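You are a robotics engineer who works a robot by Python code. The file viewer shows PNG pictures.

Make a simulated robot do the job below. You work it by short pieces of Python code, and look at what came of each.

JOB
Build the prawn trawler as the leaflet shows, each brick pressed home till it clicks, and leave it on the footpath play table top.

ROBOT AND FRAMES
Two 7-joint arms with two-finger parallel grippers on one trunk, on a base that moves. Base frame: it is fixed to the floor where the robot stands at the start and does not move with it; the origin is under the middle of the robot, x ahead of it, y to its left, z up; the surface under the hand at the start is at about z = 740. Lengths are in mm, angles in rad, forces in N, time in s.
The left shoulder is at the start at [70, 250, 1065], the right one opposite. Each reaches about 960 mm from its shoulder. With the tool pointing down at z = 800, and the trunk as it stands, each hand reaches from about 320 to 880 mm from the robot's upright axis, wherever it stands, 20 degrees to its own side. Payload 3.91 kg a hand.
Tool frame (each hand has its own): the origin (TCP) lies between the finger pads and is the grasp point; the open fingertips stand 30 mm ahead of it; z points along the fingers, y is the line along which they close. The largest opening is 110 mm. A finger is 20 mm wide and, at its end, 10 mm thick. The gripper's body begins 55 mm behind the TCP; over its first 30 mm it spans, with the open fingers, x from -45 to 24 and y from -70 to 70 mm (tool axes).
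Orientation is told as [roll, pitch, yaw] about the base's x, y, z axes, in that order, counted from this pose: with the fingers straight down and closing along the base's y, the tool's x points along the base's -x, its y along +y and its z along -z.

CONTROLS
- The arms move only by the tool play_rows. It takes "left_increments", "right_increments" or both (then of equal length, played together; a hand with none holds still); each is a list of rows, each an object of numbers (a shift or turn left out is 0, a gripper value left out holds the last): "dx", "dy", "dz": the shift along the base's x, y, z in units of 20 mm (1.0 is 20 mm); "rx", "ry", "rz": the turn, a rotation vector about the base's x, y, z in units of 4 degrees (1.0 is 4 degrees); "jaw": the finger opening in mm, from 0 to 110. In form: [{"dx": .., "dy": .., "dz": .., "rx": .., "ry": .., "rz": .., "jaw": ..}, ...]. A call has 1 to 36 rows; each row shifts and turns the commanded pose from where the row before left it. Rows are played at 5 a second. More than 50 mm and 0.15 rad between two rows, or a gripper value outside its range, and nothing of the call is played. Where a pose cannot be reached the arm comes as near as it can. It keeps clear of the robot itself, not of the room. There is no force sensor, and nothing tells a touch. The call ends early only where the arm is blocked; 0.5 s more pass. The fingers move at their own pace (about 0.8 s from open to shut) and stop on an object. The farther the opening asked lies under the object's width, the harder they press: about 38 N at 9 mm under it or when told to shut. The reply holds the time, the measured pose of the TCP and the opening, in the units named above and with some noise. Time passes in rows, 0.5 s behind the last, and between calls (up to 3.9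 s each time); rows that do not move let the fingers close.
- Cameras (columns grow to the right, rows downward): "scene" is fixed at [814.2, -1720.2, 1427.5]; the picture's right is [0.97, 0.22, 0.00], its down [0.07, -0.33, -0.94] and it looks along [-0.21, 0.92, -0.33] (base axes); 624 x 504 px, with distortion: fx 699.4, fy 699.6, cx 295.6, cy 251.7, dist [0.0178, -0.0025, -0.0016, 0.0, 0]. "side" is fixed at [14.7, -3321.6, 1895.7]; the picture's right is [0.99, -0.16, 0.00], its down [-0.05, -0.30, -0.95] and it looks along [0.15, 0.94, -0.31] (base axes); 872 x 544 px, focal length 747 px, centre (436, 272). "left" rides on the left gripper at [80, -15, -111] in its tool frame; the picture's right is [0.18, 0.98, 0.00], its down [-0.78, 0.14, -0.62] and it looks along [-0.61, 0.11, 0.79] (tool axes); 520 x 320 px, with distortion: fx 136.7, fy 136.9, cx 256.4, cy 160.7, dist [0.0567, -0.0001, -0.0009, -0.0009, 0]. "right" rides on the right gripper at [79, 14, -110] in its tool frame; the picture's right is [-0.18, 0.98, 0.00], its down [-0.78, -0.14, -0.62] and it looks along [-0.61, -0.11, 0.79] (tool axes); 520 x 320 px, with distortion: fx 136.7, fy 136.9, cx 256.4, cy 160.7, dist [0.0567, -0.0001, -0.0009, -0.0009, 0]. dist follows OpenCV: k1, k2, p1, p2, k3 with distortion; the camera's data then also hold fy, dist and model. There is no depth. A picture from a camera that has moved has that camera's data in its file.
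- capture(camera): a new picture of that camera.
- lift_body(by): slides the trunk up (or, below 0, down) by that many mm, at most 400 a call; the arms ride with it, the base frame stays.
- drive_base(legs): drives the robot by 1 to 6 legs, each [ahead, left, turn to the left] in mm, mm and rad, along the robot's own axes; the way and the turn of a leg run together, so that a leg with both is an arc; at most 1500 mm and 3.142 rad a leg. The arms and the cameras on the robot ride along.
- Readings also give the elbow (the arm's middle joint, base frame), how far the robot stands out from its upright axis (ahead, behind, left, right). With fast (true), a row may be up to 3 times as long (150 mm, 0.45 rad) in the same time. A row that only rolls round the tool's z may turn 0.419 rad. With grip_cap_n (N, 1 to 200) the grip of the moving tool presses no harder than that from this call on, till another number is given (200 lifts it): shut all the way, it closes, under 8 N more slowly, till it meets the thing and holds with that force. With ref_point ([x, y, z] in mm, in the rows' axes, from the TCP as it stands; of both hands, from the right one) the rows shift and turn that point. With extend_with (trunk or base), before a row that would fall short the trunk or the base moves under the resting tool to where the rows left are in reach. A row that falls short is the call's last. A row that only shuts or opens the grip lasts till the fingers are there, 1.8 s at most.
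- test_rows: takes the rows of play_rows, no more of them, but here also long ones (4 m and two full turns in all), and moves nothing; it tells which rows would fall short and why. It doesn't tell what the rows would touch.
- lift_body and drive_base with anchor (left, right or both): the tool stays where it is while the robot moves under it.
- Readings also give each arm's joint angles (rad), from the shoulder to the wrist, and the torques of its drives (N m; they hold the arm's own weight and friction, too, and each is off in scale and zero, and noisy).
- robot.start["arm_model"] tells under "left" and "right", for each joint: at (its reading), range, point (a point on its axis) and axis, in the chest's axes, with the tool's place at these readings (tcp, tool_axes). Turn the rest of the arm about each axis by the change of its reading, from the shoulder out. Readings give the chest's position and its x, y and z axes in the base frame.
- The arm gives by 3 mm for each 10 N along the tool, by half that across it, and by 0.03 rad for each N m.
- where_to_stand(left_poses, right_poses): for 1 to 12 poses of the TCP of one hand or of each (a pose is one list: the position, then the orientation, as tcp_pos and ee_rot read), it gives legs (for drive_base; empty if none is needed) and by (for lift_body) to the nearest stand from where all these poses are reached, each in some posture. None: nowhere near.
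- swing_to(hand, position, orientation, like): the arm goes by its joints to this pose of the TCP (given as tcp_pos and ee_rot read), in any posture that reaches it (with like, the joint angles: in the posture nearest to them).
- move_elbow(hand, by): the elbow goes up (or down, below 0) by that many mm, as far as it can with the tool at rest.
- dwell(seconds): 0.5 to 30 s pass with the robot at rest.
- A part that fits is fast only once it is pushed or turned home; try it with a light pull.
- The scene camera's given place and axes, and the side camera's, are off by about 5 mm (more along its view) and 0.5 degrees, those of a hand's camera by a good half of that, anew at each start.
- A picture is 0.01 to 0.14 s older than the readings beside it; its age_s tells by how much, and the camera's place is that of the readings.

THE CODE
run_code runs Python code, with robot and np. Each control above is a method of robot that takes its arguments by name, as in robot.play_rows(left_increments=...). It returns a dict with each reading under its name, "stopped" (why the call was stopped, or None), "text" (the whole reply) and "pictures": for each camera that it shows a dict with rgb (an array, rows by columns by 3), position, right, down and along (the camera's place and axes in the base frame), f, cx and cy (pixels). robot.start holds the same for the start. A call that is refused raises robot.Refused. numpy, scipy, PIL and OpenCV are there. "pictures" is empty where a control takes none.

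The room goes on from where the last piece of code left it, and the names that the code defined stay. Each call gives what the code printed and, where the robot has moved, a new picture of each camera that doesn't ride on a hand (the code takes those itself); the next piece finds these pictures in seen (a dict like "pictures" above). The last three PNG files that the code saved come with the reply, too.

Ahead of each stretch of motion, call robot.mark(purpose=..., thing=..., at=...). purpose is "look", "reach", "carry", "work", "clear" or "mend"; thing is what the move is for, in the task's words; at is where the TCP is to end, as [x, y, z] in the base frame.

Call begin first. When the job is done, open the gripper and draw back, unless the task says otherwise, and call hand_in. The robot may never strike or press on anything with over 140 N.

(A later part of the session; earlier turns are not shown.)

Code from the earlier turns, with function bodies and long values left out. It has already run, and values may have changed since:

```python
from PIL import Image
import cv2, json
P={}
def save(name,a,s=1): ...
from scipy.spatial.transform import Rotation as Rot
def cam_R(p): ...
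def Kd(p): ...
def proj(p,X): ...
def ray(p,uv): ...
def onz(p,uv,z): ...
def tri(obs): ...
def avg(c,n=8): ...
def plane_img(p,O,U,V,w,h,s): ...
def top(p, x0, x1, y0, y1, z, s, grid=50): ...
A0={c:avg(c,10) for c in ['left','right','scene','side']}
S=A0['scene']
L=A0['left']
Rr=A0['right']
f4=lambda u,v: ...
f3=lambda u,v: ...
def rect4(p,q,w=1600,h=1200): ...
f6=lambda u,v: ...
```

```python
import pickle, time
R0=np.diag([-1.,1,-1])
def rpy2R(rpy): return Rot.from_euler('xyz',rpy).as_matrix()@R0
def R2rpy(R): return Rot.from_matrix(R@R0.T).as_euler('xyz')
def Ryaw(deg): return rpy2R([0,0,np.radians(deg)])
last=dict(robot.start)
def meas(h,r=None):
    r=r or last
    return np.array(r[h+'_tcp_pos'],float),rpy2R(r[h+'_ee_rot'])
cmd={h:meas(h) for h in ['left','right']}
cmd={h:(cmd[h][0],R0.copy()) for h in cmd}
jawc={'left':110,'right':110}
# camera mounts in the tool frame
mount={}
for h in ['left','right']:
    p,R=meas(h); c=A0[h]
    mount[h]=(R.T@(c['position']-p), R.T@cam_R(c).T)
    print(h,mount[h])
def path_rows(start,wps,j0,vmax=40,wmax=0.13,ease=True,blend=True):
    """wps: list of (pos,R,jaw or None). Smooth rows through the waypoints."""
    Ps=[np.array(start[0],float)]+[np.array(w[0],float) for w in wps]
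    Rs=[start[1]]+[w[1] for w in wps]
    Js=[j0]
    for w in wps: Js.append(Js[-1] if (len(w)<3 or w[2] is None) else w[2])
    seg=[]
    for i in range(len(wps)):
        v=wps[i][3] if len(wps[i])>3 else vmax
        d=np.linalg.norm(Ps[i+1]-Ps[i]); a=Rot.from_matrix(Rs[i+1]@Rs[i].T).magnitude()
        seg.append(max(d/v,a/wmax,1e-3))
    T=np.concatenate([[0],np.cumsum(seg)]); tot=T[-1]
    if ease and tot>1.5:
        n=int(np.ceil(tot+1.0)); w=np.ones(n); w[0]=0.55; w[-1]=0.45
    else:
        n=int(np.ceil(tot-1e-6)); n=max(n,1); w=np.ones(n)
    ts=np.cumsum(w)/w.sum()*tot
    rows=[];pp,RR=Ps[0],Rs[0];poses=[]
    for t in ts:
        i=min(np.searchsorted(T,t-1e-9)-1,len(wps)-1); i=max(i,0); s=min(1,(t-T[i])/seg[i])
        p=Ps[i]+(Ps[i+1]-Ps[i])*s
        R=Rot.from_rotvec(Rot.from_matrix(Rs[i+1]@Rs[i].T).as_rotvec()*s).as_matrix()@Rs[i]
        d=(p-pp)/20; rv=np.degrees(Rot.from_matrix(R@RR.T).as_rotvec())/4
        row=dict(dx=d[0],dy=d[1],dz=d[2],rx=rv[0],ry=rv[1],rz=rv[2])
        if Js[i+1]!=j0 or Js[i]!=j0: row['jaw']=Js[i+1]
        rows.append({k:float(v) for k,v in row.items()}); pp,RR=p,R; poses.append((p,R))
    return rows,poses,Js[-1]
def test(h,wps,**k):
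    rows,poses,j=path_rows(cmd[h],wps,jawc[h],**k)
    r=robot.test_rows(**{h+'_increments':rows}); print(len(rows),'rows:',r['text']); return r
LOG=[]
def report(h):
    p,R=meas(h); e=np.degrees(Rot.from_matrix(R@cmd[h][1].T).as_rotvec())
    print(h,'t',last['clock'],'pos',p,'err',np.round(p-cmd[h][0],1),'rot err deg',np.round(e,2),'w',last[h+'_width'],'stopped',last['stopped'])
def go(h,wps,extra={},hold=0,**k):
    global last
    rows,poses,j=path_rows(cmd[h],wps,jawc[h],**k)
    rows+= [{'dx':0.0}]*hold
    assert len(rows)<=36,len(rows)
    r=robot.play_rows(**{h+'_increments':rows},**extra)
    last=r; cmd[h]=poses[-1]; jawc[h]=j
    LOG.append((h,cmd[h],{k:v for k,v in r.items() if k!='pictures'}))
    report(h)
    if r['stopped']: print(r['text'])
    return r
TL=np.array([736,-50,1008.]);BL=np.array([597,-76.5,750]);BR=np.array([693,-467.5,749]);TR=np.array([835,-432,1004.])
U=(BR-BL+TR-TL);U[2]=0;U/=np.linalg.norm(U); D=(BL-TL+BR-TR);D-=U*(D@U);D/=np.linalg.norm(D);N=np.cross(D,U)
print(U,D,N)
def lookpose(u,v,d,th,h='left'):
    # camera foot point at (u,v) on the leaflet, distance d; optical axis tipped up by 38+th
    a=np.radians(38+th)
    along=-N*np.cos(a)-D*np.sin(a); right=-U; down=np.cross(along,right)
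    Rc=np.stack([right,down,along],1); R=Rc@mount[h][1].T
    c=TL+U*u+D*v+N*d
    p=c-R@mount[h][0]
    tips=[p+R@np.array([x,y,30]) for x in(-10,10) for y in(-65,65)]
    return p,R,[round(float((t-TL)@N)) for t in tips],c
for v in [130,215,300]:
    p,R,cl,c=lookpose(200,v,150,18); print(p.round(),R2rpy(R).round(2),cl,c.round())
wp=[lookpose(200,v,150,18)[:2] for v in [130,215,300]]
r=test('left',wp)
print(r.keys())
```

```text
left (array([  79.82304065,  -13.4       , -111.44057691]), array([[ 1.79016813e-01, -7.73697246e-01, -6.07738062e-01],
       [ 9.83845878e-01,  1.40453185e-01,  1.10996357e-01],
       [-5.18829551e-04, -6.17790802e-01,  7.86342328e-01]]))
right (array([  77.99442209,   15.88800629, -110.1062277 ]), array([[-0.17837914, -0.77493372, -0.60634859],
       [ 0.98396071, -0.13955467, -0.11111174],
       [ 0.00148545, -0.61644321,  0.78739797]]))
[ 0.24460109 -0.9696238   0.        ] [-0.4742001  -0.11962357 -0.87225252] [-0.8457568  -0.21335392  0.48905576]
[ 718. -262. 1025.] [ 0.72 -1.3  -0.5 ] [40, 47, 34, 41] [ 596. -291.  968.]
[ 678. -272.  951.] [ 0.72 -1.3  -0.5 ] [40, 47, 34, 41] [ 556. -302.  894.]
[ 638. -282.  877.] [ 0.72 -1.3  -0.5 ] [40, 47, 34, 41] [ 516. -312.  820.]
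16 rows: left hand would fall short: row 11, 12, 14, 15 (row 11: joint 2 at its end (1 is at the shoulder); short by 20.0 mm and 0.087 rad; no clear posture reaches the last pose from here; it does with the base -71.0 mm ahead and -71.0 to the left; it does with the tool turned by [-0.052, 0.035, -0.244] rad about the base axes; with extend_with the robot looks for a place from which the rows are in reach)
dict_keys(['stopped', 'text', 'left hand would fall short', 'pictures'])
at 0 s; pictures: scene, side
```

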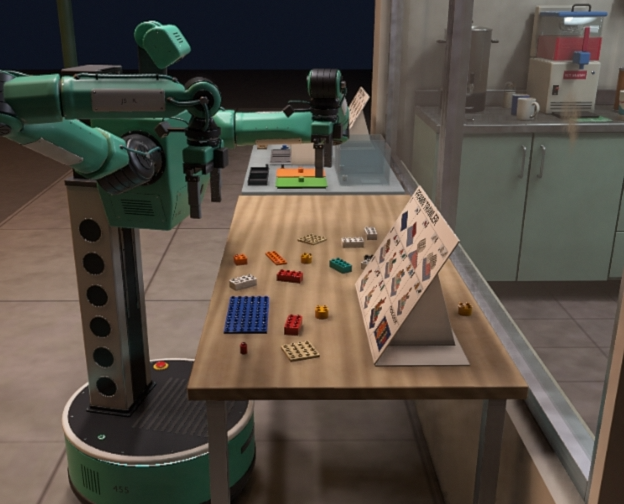

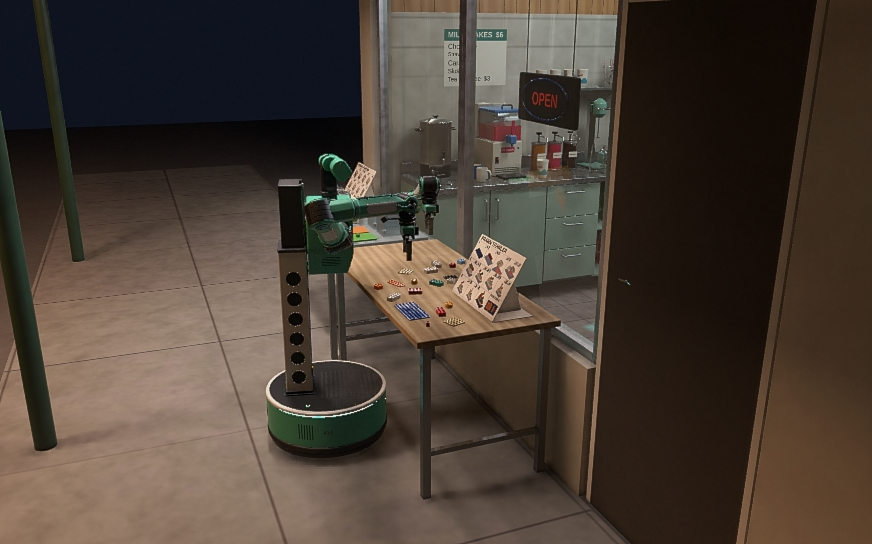

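```python
from scipy.optimize import least_squares
AM=robot.start['arm_model']
def fk(h,q,chest=None,all=False):
    m=AM[h]; R=np.eye(3); t=np.zeros(3); pts=[];axs=[]
    for i in range(7):
        a=np.array(m['axis'][i]);a=a/np.linalg.norm(a);p=np.array(m['point'][i])
        pts.append(R@p+t);axs.append(R@a)
        Ri=Rot.from_rotvec(a*(q[i]-m['at'][i])).as_matrix()
        t=R@(p-Ri@p)+t; R=R@Ri
    p=R@np.array(m['tcp'])+t; Rt=R@np.array(m['tool_axes']).T
    if chest is None: chest=(np.array(last['chest position']),np.array(last['chest axes']).T)
    c,Rc=chest
    if all: return c+Rc@p,Rc@Rt,np.array(pts)@Rc.T+c,np.array(axs)@Rc.T
    return c+Rc@p,Rc@Rt
def ik(h,p,R,q0,chest=None,it=80):
    lo,hi=np.array(AM[h]['range']).T; q=np.clip(np.array(q0,float),lo,hi); mid=(lo+hi)/2; half=(hi-lo)/2
    for k in range(it):
        pp,RR,pts,axs=fk(h,q,chest,True)
        e=np.r_[(p-pp)/300,Rot.from_matrix(R@RR.T).as_rotvec()]
        J=np.r_[np.cross(axs,pp-pts).T/300,axs.T]
        s=(q-mid)/half; w=1/(1+ (np.abs(s)**12)*30)
        Ji=(J*w).T@np.linalg.inv((J*w)@J.T+1e-4*np.eye(6))
        dq=Ji@e
        if k<it-10: dq+=(np.eye(7)-Ji@J)@(-0.25*np.sign(s)*np.abs(s)**5)
        dq*=min(1,0.3/np.abs(dq).max()); q=np.clip(q+dq,lo,hi)
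    pp,RR=fk(h,q,chest)
    return q,np.linalg.norm(p-pp)+300*Rot.from_matrix(R@RR.T).magnitude(),np.min(np.minimum(q-lo,hi-q))
print(fk('left',last['left_joint angles'])[0],fk('right',last['right_joint angles'])[0])
for h in ['left','right']:
    for pos in [(385,-210,790),(420,-370,790),(385,-210,900)]:
        for yaw in [-167,-77,13,103]:
            q=last[h+'_joint angles']
            for s in np.linspace(0.25,1,4): q,e,m=ik(h,np.array(pos),Ryaw(yaw*s),q,it=30)
            print(h,pos,yaw,q.round(2),round(e,1),round(m,2))
for v in [130,215,300]:
    for u in [100,200,300]:
        for h in ['left','right']:
            p,R,_,_=lookpose(u,v,150,18,h); q,e,m=ik(h,p,R,last[h+'_joint angles']); print(h,u,v,q.round(2),round(e,1),round(m,2))
```

```text
[ 4.99813816e+02 -1.00228227e+00  1.04703704e+03] [ 345.57946623 -451.90349758 1066.56930566]
left (385, -210, 790) -167 [ 1.43 -0.2  -1.68  1.61  1.43 -1.49 -1.1 ] 0.0 0.21
left (385, -210, 790) -77 [ 1.43 -0.2  -1.68  1.61  1.43 -1.49  0.47] 0.0 0.21
left (385, -210, 790) 13 [ 1.43 -0.2  -1.68  1.61  1.43 -1.5   2.04] 0.0 0.21
left (385, -210, 790) 103 [ 0.62 -0.39 -1.01  1.61  0.42 -2.01  3.  ] 106.3 0.0
left (420, -370, 790) -167 [ 1.33 -0.4  -1.57  0.95  1.33 -1.56 -1.37] 197.2 0.0
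left (420, -370, 790) -77 [ 1.33 -0.4  -1.57  0.95  1.33 -1.56  0.2 ] 197.1 0.0
left (420, -370, 790) 13 [ 1.33 -0.4  -1.57  0.95  1.33 -1.56  1.77] 197.2 0.0
left (420, -370, 790) 103 [ 0.89 -0.4  -1.07  1.01  0.57 -1.92  3.  ] 247.5 0.0
left (385, -210, 900) -167 [ 1.73 -0.2  -1.64  1.63  1.72 -1.47 -1.1 ] 0.0 0.21
left (385, -210, 900) -77 [ 1.73 -0.2  -1.64  1.63  1.72 -1.47  0.47] 0.0 0.21
left (385, -210, 900) 13 [ 1.73 -0.2  -1.64  1.63  1.73 -1.46  2.04] 0.0 0.2
left (385, -210, 900) 103 [ 2.5  -0.4  -2.22  1.63  2.78 -0.79  3.  ] 56.8 0.0
right (385, -210, 790) -167 [-1.15  2.31  1.02  2.36  1.42 -1.29  3.  ] 504.5 0.0
right (385, -210, 790) -77 [-1.03  2.45  0.64  2.37  1.47 -0.89  2.86] 0.0 0.11
right (385, -210, 790) 13 [-1.02  2.47  0.62  2.37  1.48 -0.87  1.29] 0.0 0.1
right (385, -210, 790) 103 [-1.02  2.46  0.62  2.37  1.48 -0.87 -0.28] 0.0 0.1
right (420, -370, 790) -167 [-0.72  2.57 -0.2   2.23  2.66 -0.17  3.  ] 111.0 0.0
right (420, -370, 790) -77 [-0.72  2.17  0.22  2.22  1.61 -0.85  2.26] 0.0 0.29
right (420, -370, 790) 13 [-0.72  2.16  0.22  2.22  1.61 -0.85  0.69] 0.0 0.29
right (420, -370, 790) 103 [-0.72  2.16  0.22  2.22  1.61 -0.85 -0.88] 0.0 0.29
right (385, -210, 900) -167 [-0.36  2.57  0.12  2.44  2.86 -0.28  3.  ] 180.9 0.0
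right (385, -210, 900) -77 [-0.76  2.38  0.74  2.4   1.83 -1.05  2.66] 0.0 0.12
right (385, -210, 900) 13 [-0.8   2.34  0.79  2.4   1.82 -1.09  1.11] 0.0 0.12
right (385, -210, 900) 103 [-0.8   2.34  0.79  2.4   1.82 -1.09 -0.47] 0.0 0.12
left 100 130 [ 1.71 -0.2  -1.74  1.29  0.41 -1.68  1.57] 0.0 0.2
right 100 130 [-0.97  2.46  0.8   2.02  0.1  -0.83  1.89] 0.0 0.11
left 200 130 [ 1.56 -0.4  -1.57  0.8   0.19 -1.54  1.39] 97.1 0.0
right 200 130 [-0.86  2.34  0.6   1.94 -0.09 -0.61  2.03] 0.0 0.23
left 300 130 [ 1.56 -0.4  -1.56  0.32  0.19 -1.37  1.35] 462.5 0.0
right 300 130 [-0.82  2.23  0.51  1.79 -0.35 -0.39  2.22] 0.0 0.33
left 100 215 [ 1.61 -0.23 -1.82  1.36  0.35 -1.76  1.68] 0.0 0.17
right 100 215 [-1.03  2.47  0.66  2.13 -0.12 -0.99  2.08] 0.0 0.09
left 200 215 [ 1.39 -0.4  -1.57  0.9   0.03 -1.63  1.44] 96.7 0.0
right 200 215 [-0.91  2.34  0.46  2.04 -0.34 -0.78  2.23] 0.0 0.22
left 300 215 [ 1.4  -0.4  -1.57  0.42  0.03 -1.46  1.43] 445.3 0.0
right 300 215 [-0.87  2.19  0.39  1.88 -0.59 -0.55  2.38] 0.0 0.28
left 100 300 [ 0.9  -0.27 -1.29  1.38 -0.58 -1.74  1.16] 0.0 0.13
right 100 300 [-1.15  2.5   0.55  2.18 -0.3  -1.16  2.19] 0.1 0.0
left 200 300 [ 1.2  -0.4  -1.57  0.92 -0.16 -1.67  1.46] 114.3 0.0
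right 200 300 [-1.02  2.38  0.33  2.09 -0.52 -0.97  2.38] 0.0 0.14
left 300 300 [ 1.22 -0.4  -1.58  0.48 -0.14 -1.52  1.49] 445.5 0.0
right 300 300 [ 0.28  1.01 -0.35  1.93  0.46 -0.44  0.42] 0.0 0.58
at 0 s; pictures: none, as the robot has not moved
```

```python
print('table corners',onz(S,[[187,390],[528,387],[239,196],[406,195]],740).round())
print('orange2x2',onz(S,f4(202,350),759).round(),'whiteD',onz(S,f4(212,438),759).round(),'red1',onz(S,f4(214,697),759).round())
print('plate',onz(S,[f4(137,648),f4(308,648),f4(317,510),f4(160,510)],746).round())
parts0=dict(wA=(590,330),wB=(550,235),wC=(725,35),wD=(300,-120),w22=(622,57),blk=(627,128),teal=(548,36),g1=(650,0),r22=(668,300),lb=(725,360),tanA=(425,248),tanB=(545,-443),yA=(447,70),yB=(553,-268),op=(360,70),rA=(433,-70),rB=(508,-345),o22=(265,35),r1=(420,-480),p0=(350,-210),p1=(390,-380))
def chest_at(x,y,hd,dz): 
    Rc=Rot.from_euler('z',hd).as_matrix(); return (np.array([x,y,1067+dz]),Rc)
q0=np.array([1.4,0.25,-1.4,1.745,1.5,-1.7,0.5])
for st in [(40,-270,0),(0,-250,0),(-10,-300,0.15),(0,-200,0)]:
    print(st)
    out=[]
    for k,(x,y) in parts0.items():
        s=k+':'
        for dz in [0,120,240]:
            q,e,m=ik('left',np.array([x,y,775.]),Ryaw(-60),q0,chest_at(*st,dz),it=40)
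            s+=(' %.2f'%m if e<1 else ' ----')
        out.append(s)
    print(' | '.join(out))
```

```text
table corners [[ 356. -637.  740.]
 [ 984. -481.  740.]
 [  31.  741.  740.]
 [ 648.  896.  740.]]
orange2x2 [252.  40. 759.] whiteD [ 308. -117.  759.] red1 [ 415. -466.  759.]
plate [[ 349. -395.  746.]
 [ 441. -374.  746.]
 [ 396. -186.  746.]
 [ 302. -208.  746.]]
(40, -270, 0)
wA: 0.60 0.78 0.95 | wB: 0.60 0.80 0.97 | wC: 0.58 0.67 0.80 | wD: ---- 0.09 0.37 | w22: 0.58 0.68 0.82 | blk: 0.58 0.71 0.85 | teal: 0.53 0.66 0.82 | g1: 0.58 0.67 0.79 | r22: 0.58 0.72 0.74 | lb: 0.56 0.46 ---- | tanA: 0.44 0.57 0.80 | tanB: 0.30 0.29 0.22 | yA: 0.25 0.40 0.64 | yB: 0.60 0.62 0.66 | op: 0.02 0.20 0.46 | rA: 0.19 0.34 0.59 | rB: 0.55 0.54 0.51 | o22: ---- ---- 0.29 | r1: 0.20 0.22 0.21 | p0: 0.13 0.29 0.54 | p1: 0.41 0.44 0.46
(0, -250, 0)
wA: 0.58 0.75 0.91 | wB: 0.59 0.75 0.92 | wC: 0.57 0.66 0.64 | wD: 0.01 0.18 0.45 | w22: 0.58 0.67 0.80 | blk: 0.58 0.69 0.83 | teal: 0.58 0.67 0.80 | g1: 0.58 0.66 0.78 | r22: 0.57 0.70 0.52 | lb: 0.48 ---- ---- | tanA: 0.50 0.63 0.86 | tanB: 0.23 0.20 0.10 | yA: 0.35 0.49 0.72 | yB: 0.60 0.63 0.57 | op: 0.11 0.27 0.52 | rA: 0.31 0.45 0.69 | rB: 0.49 0.48 0.43 | o22: ---- 0.06 0.34 | r1: 0.17 0.17 0.13 | p0: 0.25 0.40 0.60 | p1: 0.39 0.41 0.41
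(-10, -300, 0.15)
wA: 0.57 0.69 0.40 | wB: 0.58 0.70 0.85 | wC: 0.55 0.62 ---- | wD: 0.08 0.25 0.50 | w22: 0.58 0.66 0.79 | blk: 0.58 0.67 0.81 | teal: 0.59 0.66 0.78 | g1: 0.58 0.65 0.73 | r22: 0.55 0.32 ---- | lb: ---- ---- ---- | tanA: 0.59 0.78 0.95 | tanB: 0.16 0.13 0.02 | yA: 0.52 0.65 0.82 | yB: 0.57 0.55 0.48 | op: 0.27 0.42 0.66 | rA: 0.44 0.57 0.72 | rB: 0.43 0.41 0.36 | o22: ---- 0.17 0.44 | r1: 0.13 0.14 0.11 | p0: 0.31 0.45 0.61 | p1: 0.37 0.38 0.39
(0, -200, 0)
wA: 0.58 0.74 0.90 | wB: 0.58 0.73 0.89 | wC: 0.57 0.65 0.64 | wD: 0.08 0.24 0.50 | w22: 0.59 0.67 0.78 | blk: 0.58 0.68 0.81 | teal: 0.58 0.66 0.77 | g1: 0.59 0.66 0.76 | r22: 0.57 0.70 0.70 | lb: 0.55 0.43 ---- | tanA: 0.42 0.55 0.79 | tanB: 0.09 0.05 ---- | yA: 0.33 0.48 0.71 | yB: 0.54 0.52 0.45 | op: 0.09 0.25 0.51 | rA: 0.35 0.49 0.69 | rB: 0.37 0.36 0.30 | o22: ---- 0.05 0.34 | r1: 0.04 0.03 ---- | p0: 0.35 0.49 0.59 | p1: 0.28 0.29 0.28
at 0 s; pictures: none, as the robot has not moved
```

```python
robot.mark(purpose='look',thing='leaflet',at=[501,-252,1047])
r=robot.drive_base(legs=[[0,-250,0]]); last=r
print(r['text'])
```

```text
clock: 2.1
left_tcp_pos: [499.7, -253.0, 1046.7]
left_ee_rot: [0.001, 0.002, -0.002]
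left_width: 109.9
left_joint angles: [1.581, 0.25, -1.126, 1.744, 1.665, -2.011, 1.518]
left_joint torques: [29.46, -0.2, 14.08, -0.31, 0.21, -0.24, 0.16]
left_elbow: [459.6, 81.7, 1073.2]
right_tcp_pos: [344.9, -701.5, 1065.6]
right_ee_rot: [0.003, 0.001, 0.001]
right_width: 110.2
right_joint angles: [0.433, 2.098, -0.157, 2.185, 2.143, -1.546, 0.449]
right_joint torques: [4.0, 15.43, 8.41, -5.04, -0.03, -0.1, 0.11]
right_elbow: [6.1, -846.6, 1254.6]
trunk travel left (down, up): [-500.0, 440.0]
robot x, y, heading: [3.0, -247.5, -0.002]
stands out: [546.0, 290.0, 402.0, 684.0]
chest position: [1.1, -249.4, 1066.3]
chest axes: [[1.0, -0.0012, -0.0014], [0.0012, 1.0, 0.0012], [0.0014, -0.0012, 1.0]]
at 2 s; pictures: scene, side
```

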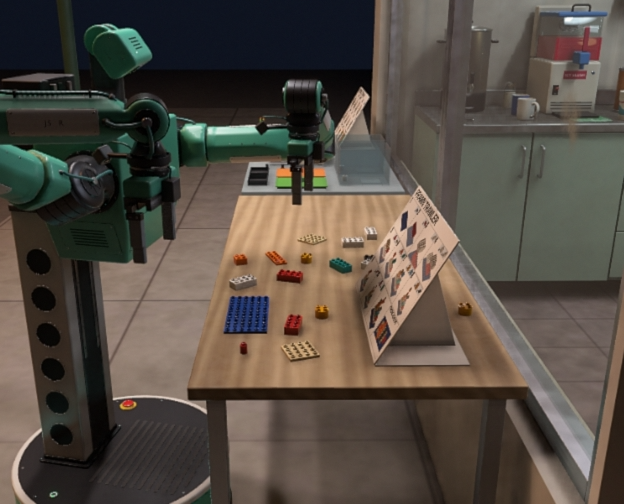

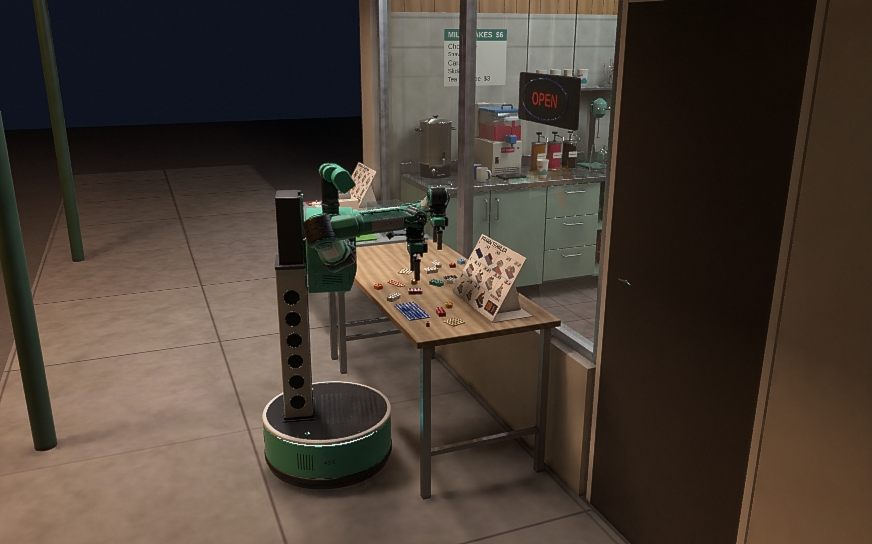

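```python
cmd['left']=(np.array([500.3,-252.6,1047.0]),R0.copy()); cmd['right']=(np.array([345.8,-702,1066.]),R0.copy())
VIEWS=[]
def snap(name,h='left',n=8):
    p=avg(h,n); p['name']=name; p['hand']=h; p['state']={k:v for k,v in last.items() if k!='pictures'}; p['cmd']=cmd[h]; VIEWS.append(p)
    pickle.dump(p,open('view_%03d.pkl'%(len(VIEWS)-1),'wb'))
    t,R=meas(h); print('view',len(VIEWS)-1,name,'mount',(R.T@(p['position']-t)).round(1))
    return p
v=snap('after drive')
wp=[lookpose(200,v_,150,18)[:2] for v_ in [130,215,300]]
r=test('left',wp)
if 'would fall short' not in r['text']:
    robot.mark(purpose='look',thing='leaflet',at=wp[0][0].round().tolist())
    go('left',[wp[0]])
    v1=snap('leaf1')
    save('a.png',v1['rgb'][::-1,::-1],3)
    save('b.png',plane_img(v1,TL-10*U-10*D,U,D,420,200,4))
save('c.png',v['rgb'][::-1,::-1],3)
```

```text
view 0 after drive mount [  78.9  -12.  -111.6]
16 rows: every row is in reach
left t 5.5 pos [ 719.3 -259.7 1025.8] err [1.1 2.3 0.6] rot err deg [ 0.04  0.24 -0.02] w 109.9 stopped None
view 1 leaf1 mount [  81.8  -14.9 -111.8]
at 6 s; pictures: scene, side, a.png, b.png, c.png
```

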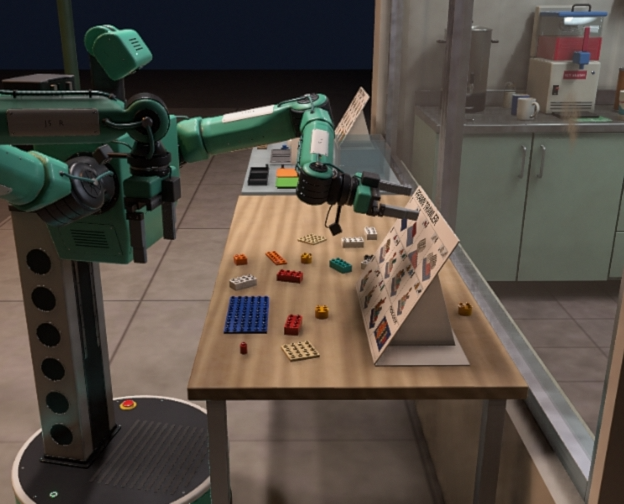

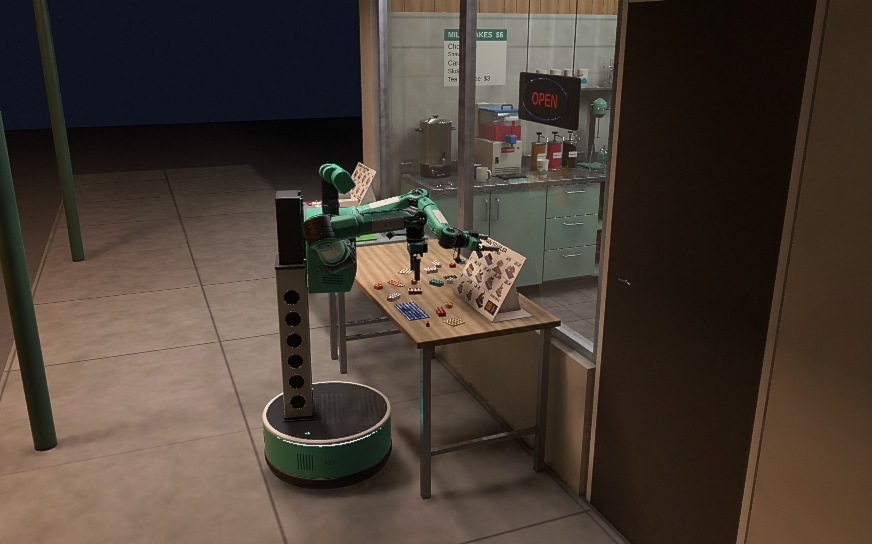

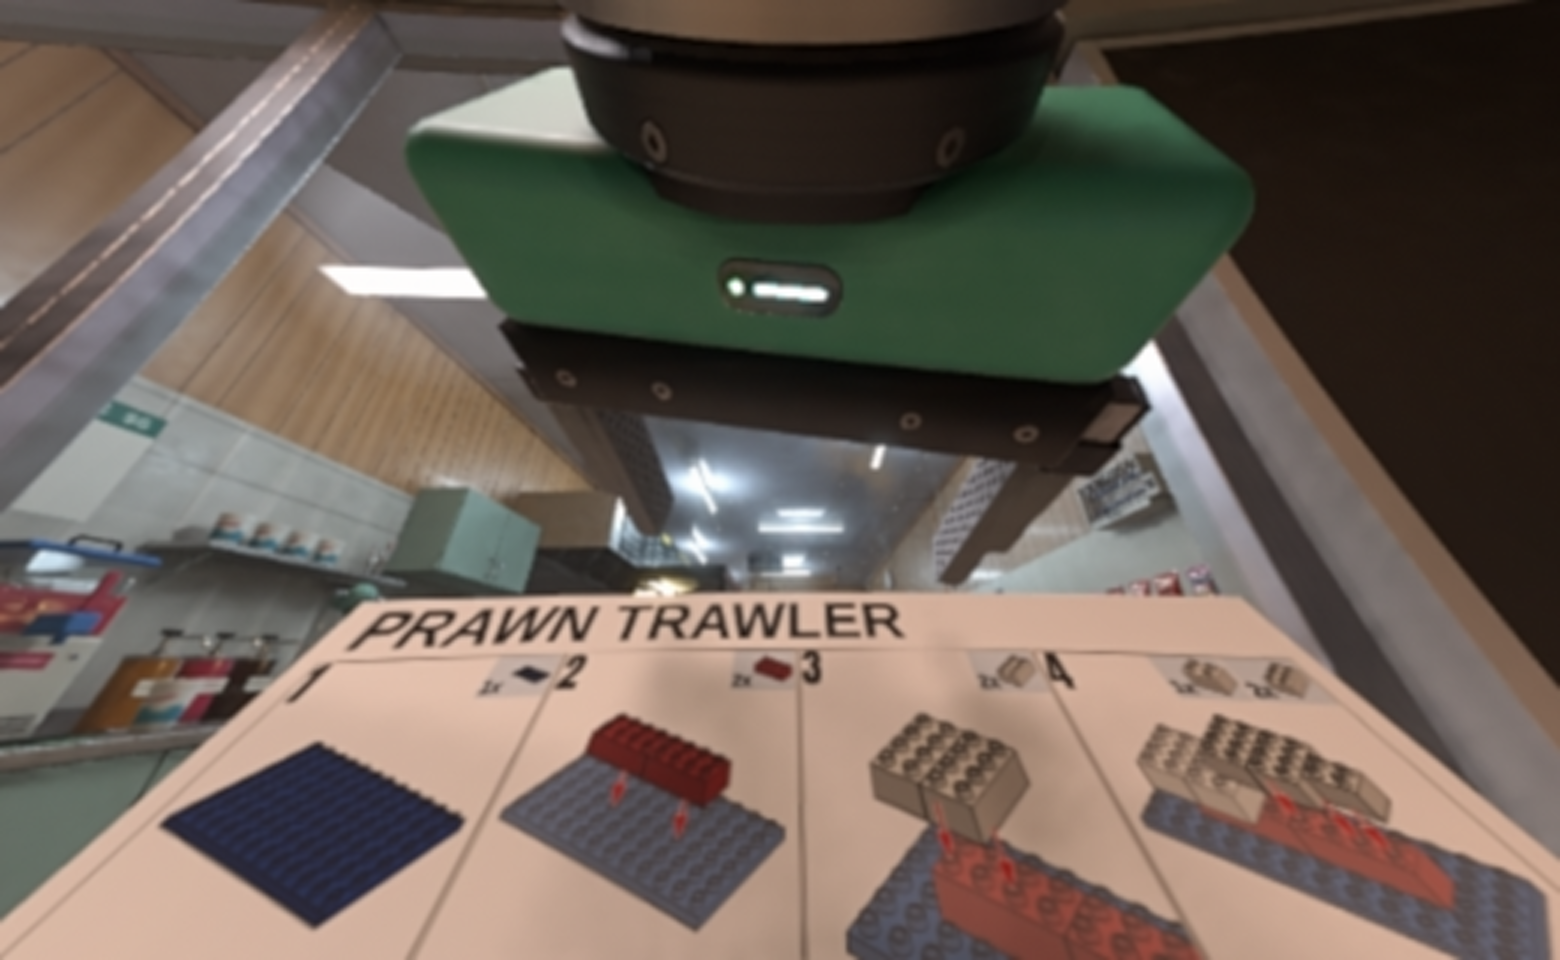

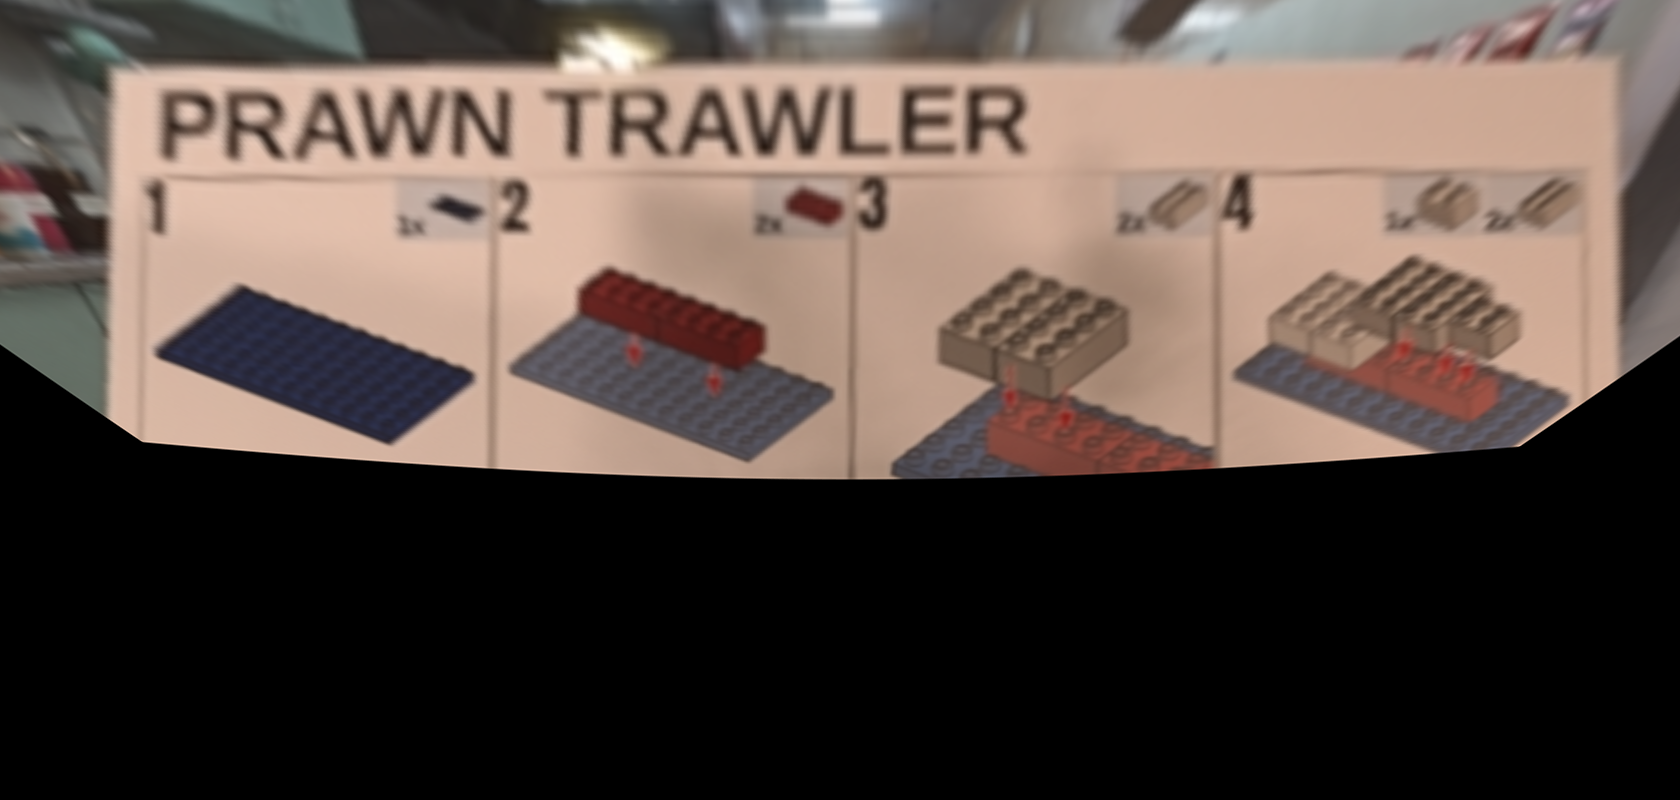

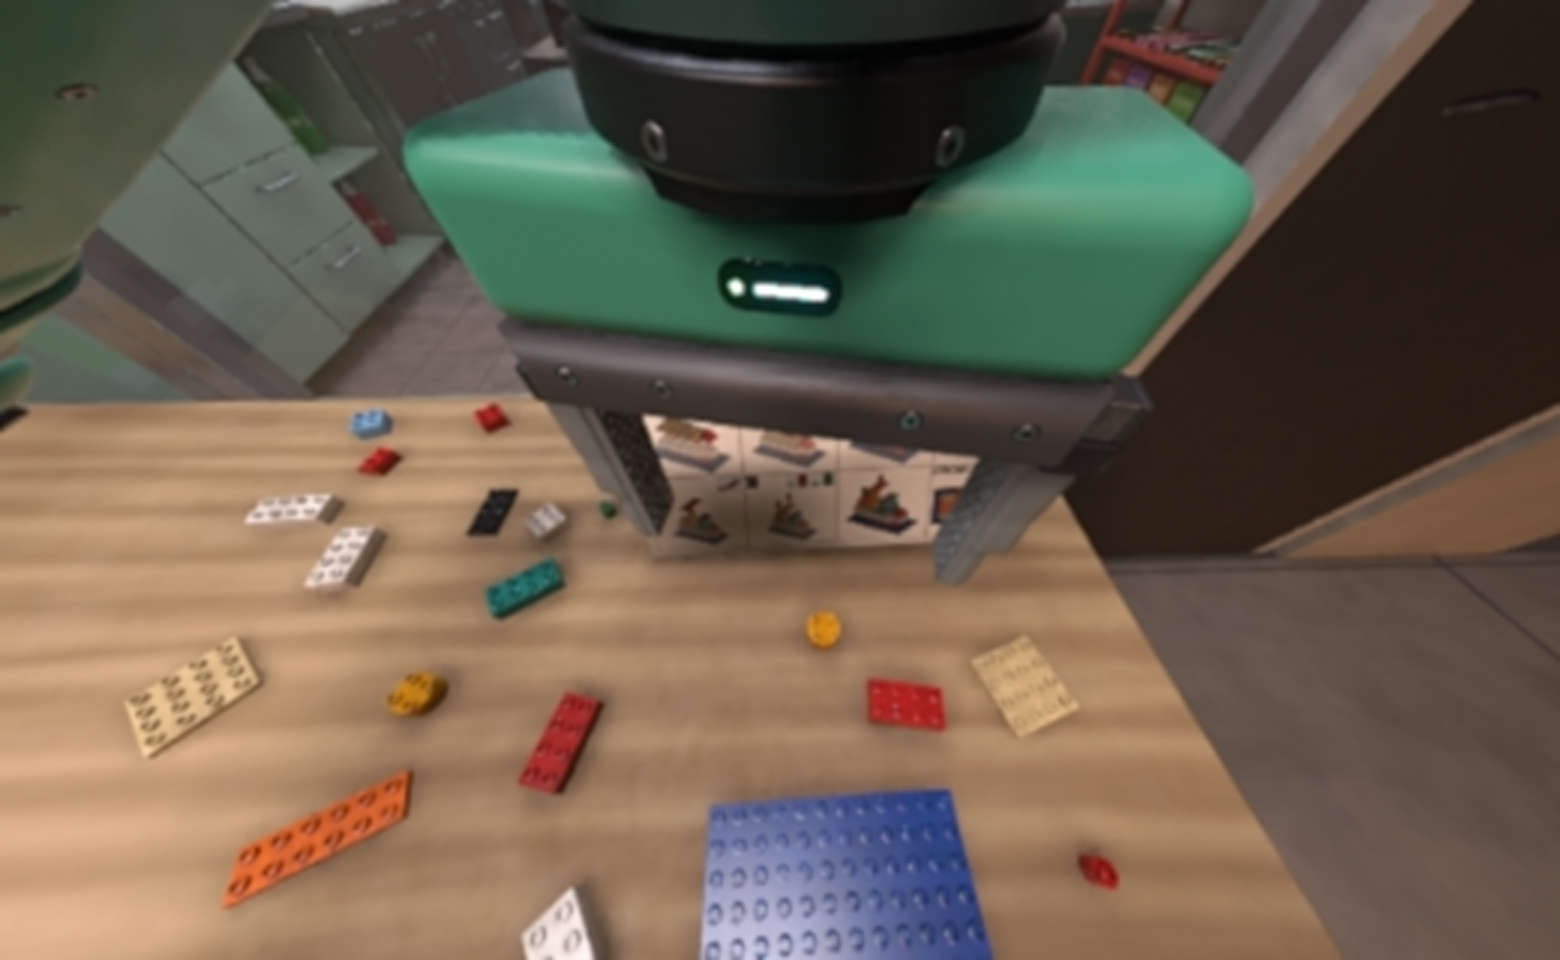

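```python
robot.mark(purpose='look',thing='leaflet',at=lookpose(200,228,138,18)[0].round().tolist())
go('left',[lookpose(200,170,138,18)[:2]]); v2=snap('leaf2')
go('left',[lookpose(200,228,138,18)[:2]]); v3=snap('leaf3')
for v in VIEWS: print((v['cmd'][1].T@(v['position']-v['cmd'][0])).round(2))
save('a.png',plane_img(v2,TL-10*U-10*D,U,D,420,200,4))
save('b.png',plane_img(v3,TL-10*U+50*D,U,D,420,200,4))
```

```text
left t 6.3 pos [ 710.  -262.9  983. ] err [ 0.7  1.3 -1.4] rot err deg [ 0.02  0.24 -0.3 ] w 109.9 stopped None
view 2 leaf2 mount [  80.6  -13.6 -113.8]
left t 7.2 pos [ 680.6 -268.5  933. ] err [-1.2  2.6 -0.9] rot err deg [-0.    0.26 -0.13] w 109.9 stopped None
view 3 leaf3 mount [  79.1  -14.6 -111.4]
[  79.3  -12.4 -111.4]
[  80.8   -12.61 -110.62]
[  81.64  -11.93 -112.88]
[  80.11  -11.56 -112.12]
at 7 s; pictures: scene, side, a.png, b.png
```

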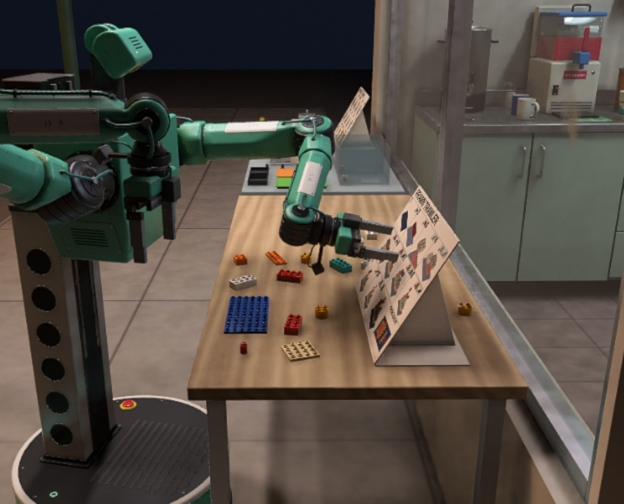

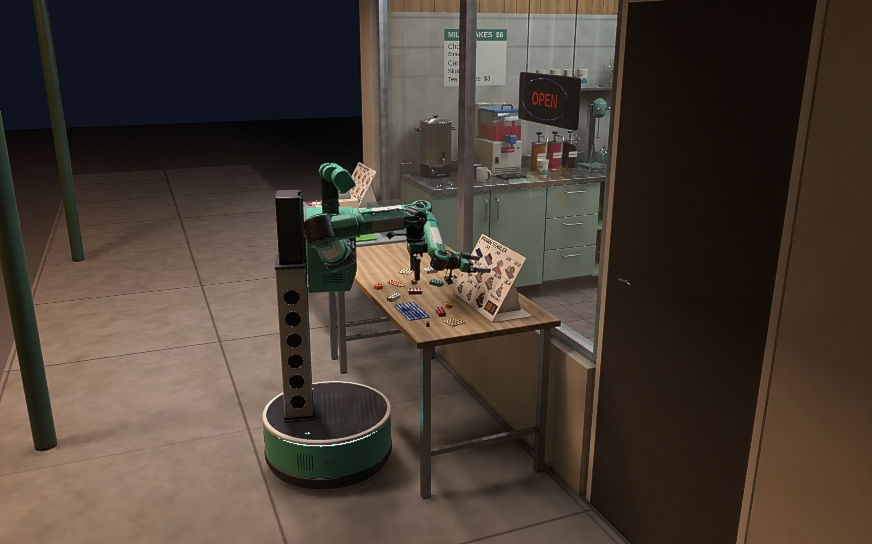

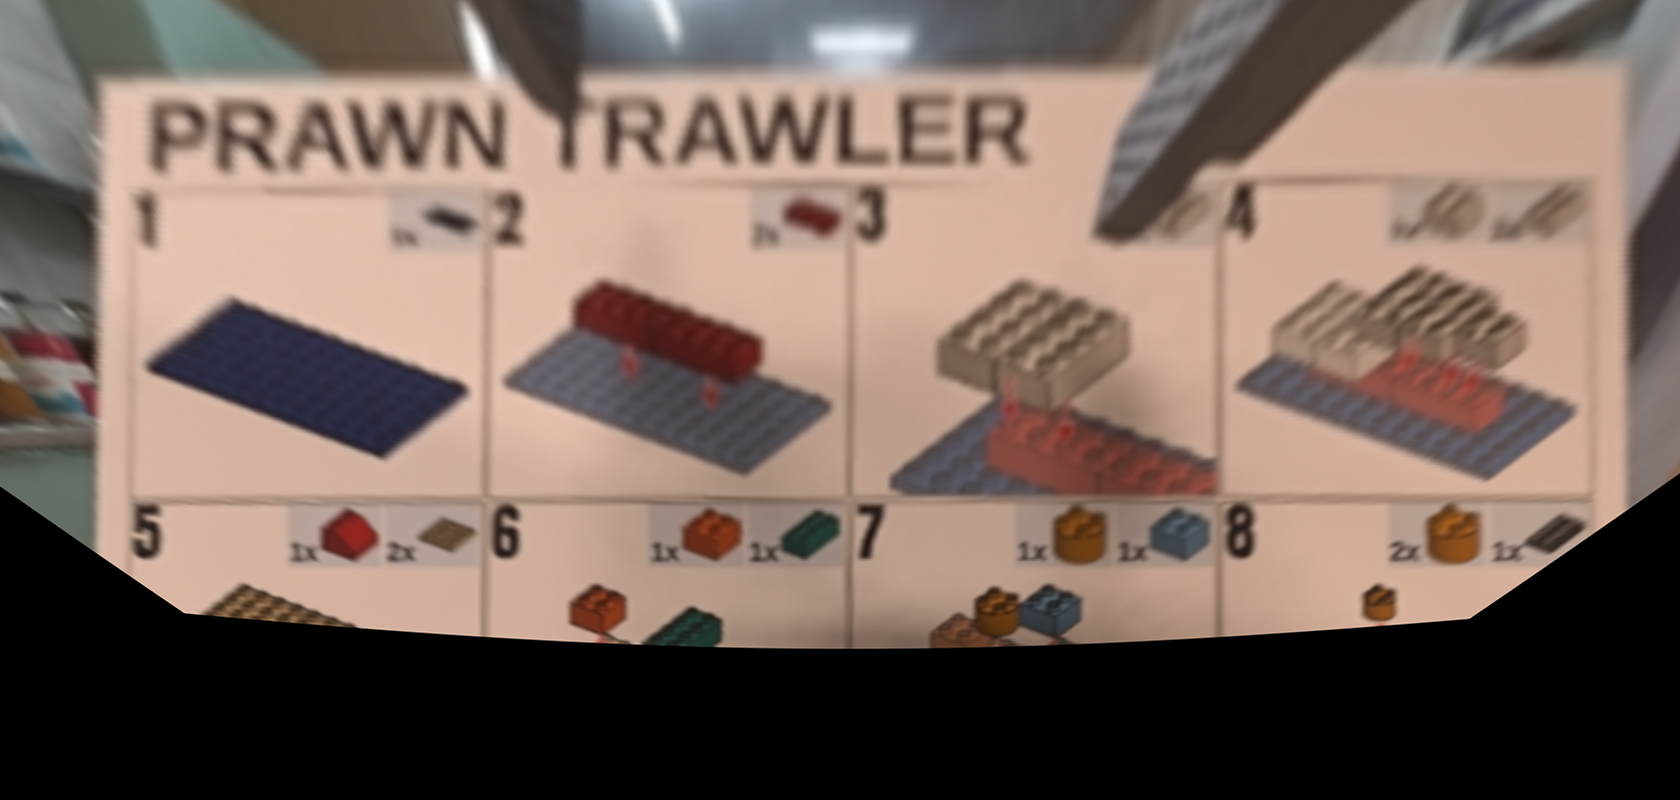

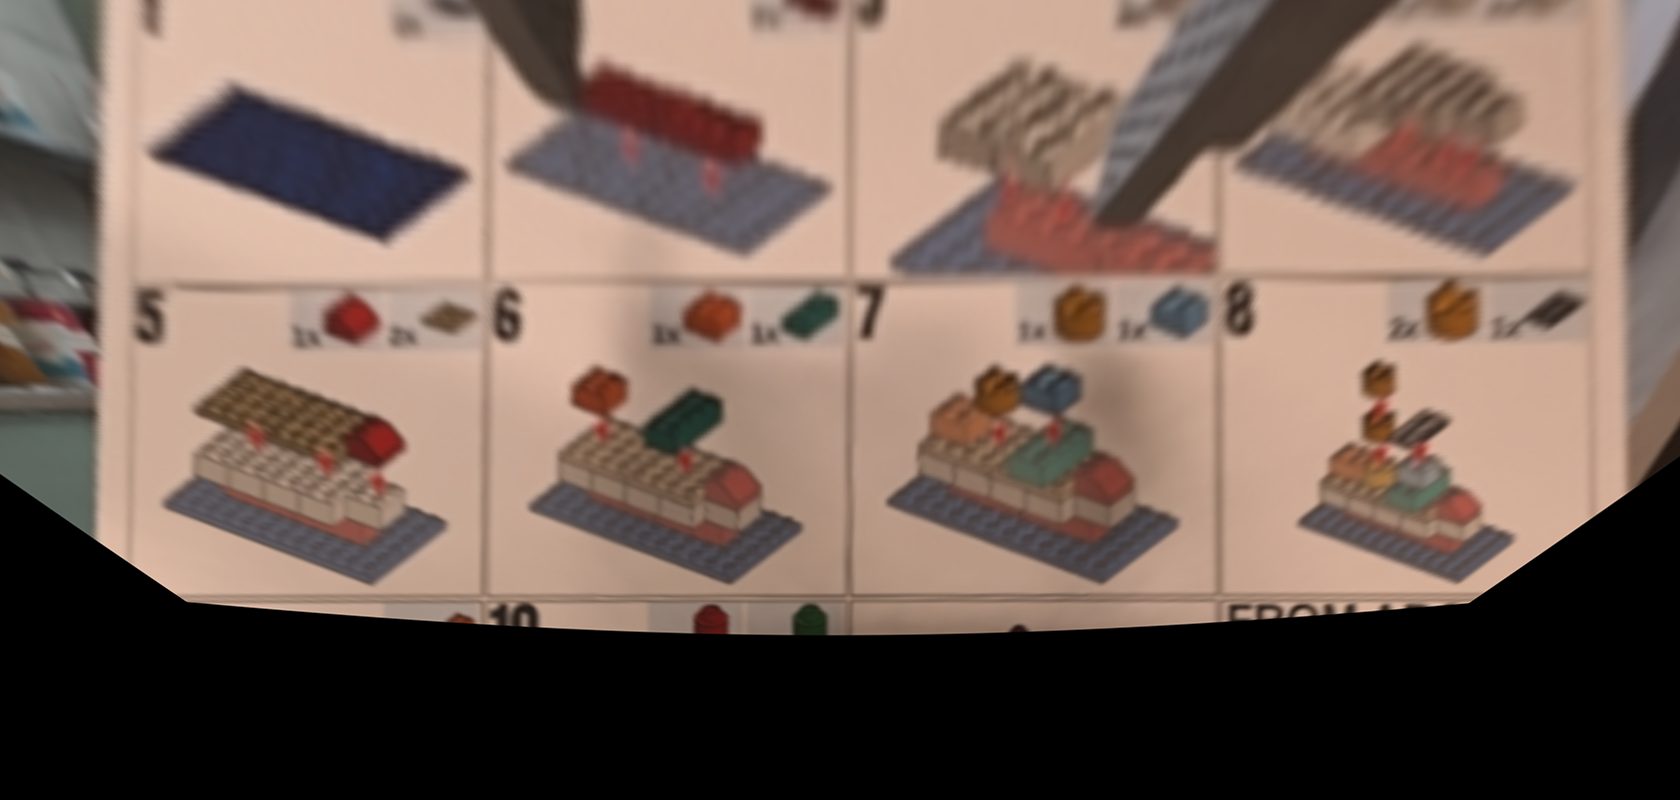

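```python
robot.mark(purpose='look',thing='leaflet',at=lookpose(200,306,138,18)[0].round().tolist())
go('left',[lookpose(200,268,138,18)[:2]]); v4=snap('leaf4')
go('left',[lookpose(200,306,138,18)[:2]]); v5=snap('leaf5')
save('a.png',plane_img(v4,TL-10*U+150*D,U,D,420,130,4))
save('b.png',plane_img(v5,TL-10*U+180*D,U,D,420,130,4))
```

```text
left t 7.8 pos [ 662.8 -275.6  898.5] err [-0.1  0.3 -0.5] rot err deg [ 0.02  0.31 -0.24] w 109.9 stopped None
view 4 leaf4 mount [  80.7  -13.9 -110.6]
left t 8.4 pos [ 645.  -278.5  865.6] err [ 0.1  2.  -0.2] rot err deg [-0.    0.26 -0.24] w 109.9 stopped None
view 5 leaf5 mount [  80.5  -15.5 -112.6]
at 8 s; pictures: scene, side, a.png, b.png
```

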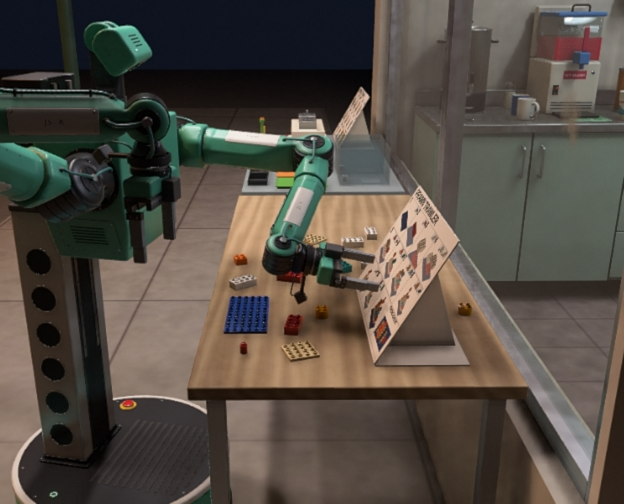

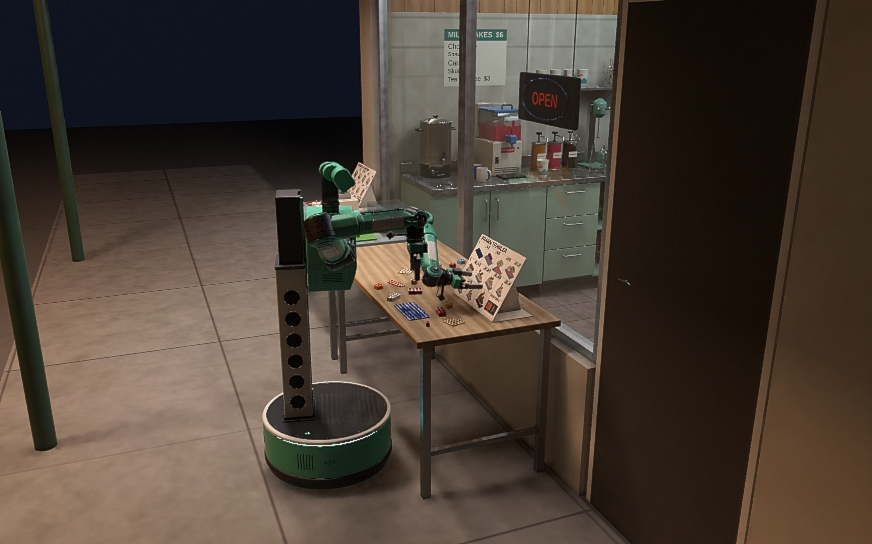

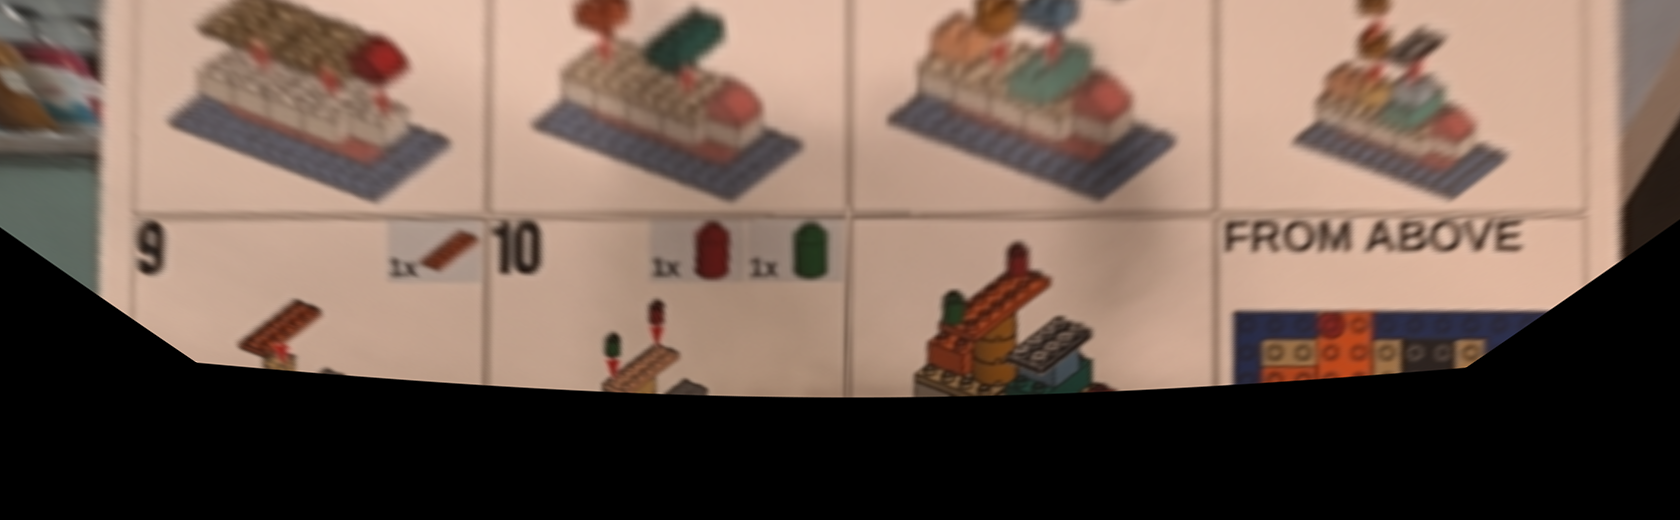

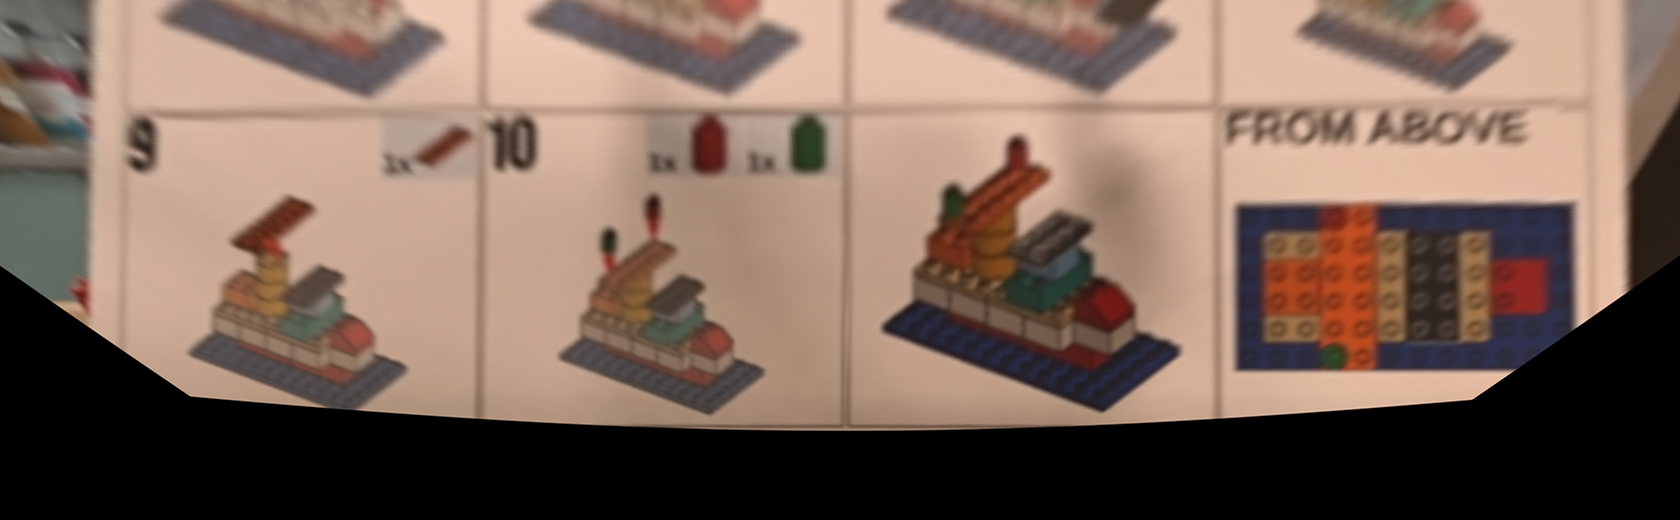

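```python
def panel(v,col,row,s=8):
    return plane_img(v,TL+U*(20+col*91.5)+D*(33+row*80),U,D,96,84,s)
def sharp(a,s=5,k=1.0):
    b=cv2.GaussianBlur(a.astype(np.float32),(0,0),s); return np.clip(a+(a-b)*k,0,255).astype(np.uint8)
def gam(a,g=0.75): return (255*(a/255.)**g).astype(np.uint8)
save('a.png',gam(sharp(np.vstack([np.hstack([panel(v1,0,0),panel(v1,1,0)]),np.hstack([panel(v1,2,0),panel(v1,3,0)])]))))
save('b.png',gam(sharp(np.vstack([np.hstack([panel(v3,0,1),panel(v3,1,1)]),np.hstack([panel(v3,2,1),panel(v3,3,1)])]))))
save('c.png',gam(sharp(np.vstack([np.hstack([panel(v5,0,2),panel(v5,1,2)]),np.hstack([panel(v5,2,2),panel(v5,3,2)])]))))
```

```text
at 8 s; pictures: a.png, b.png, c.png
```

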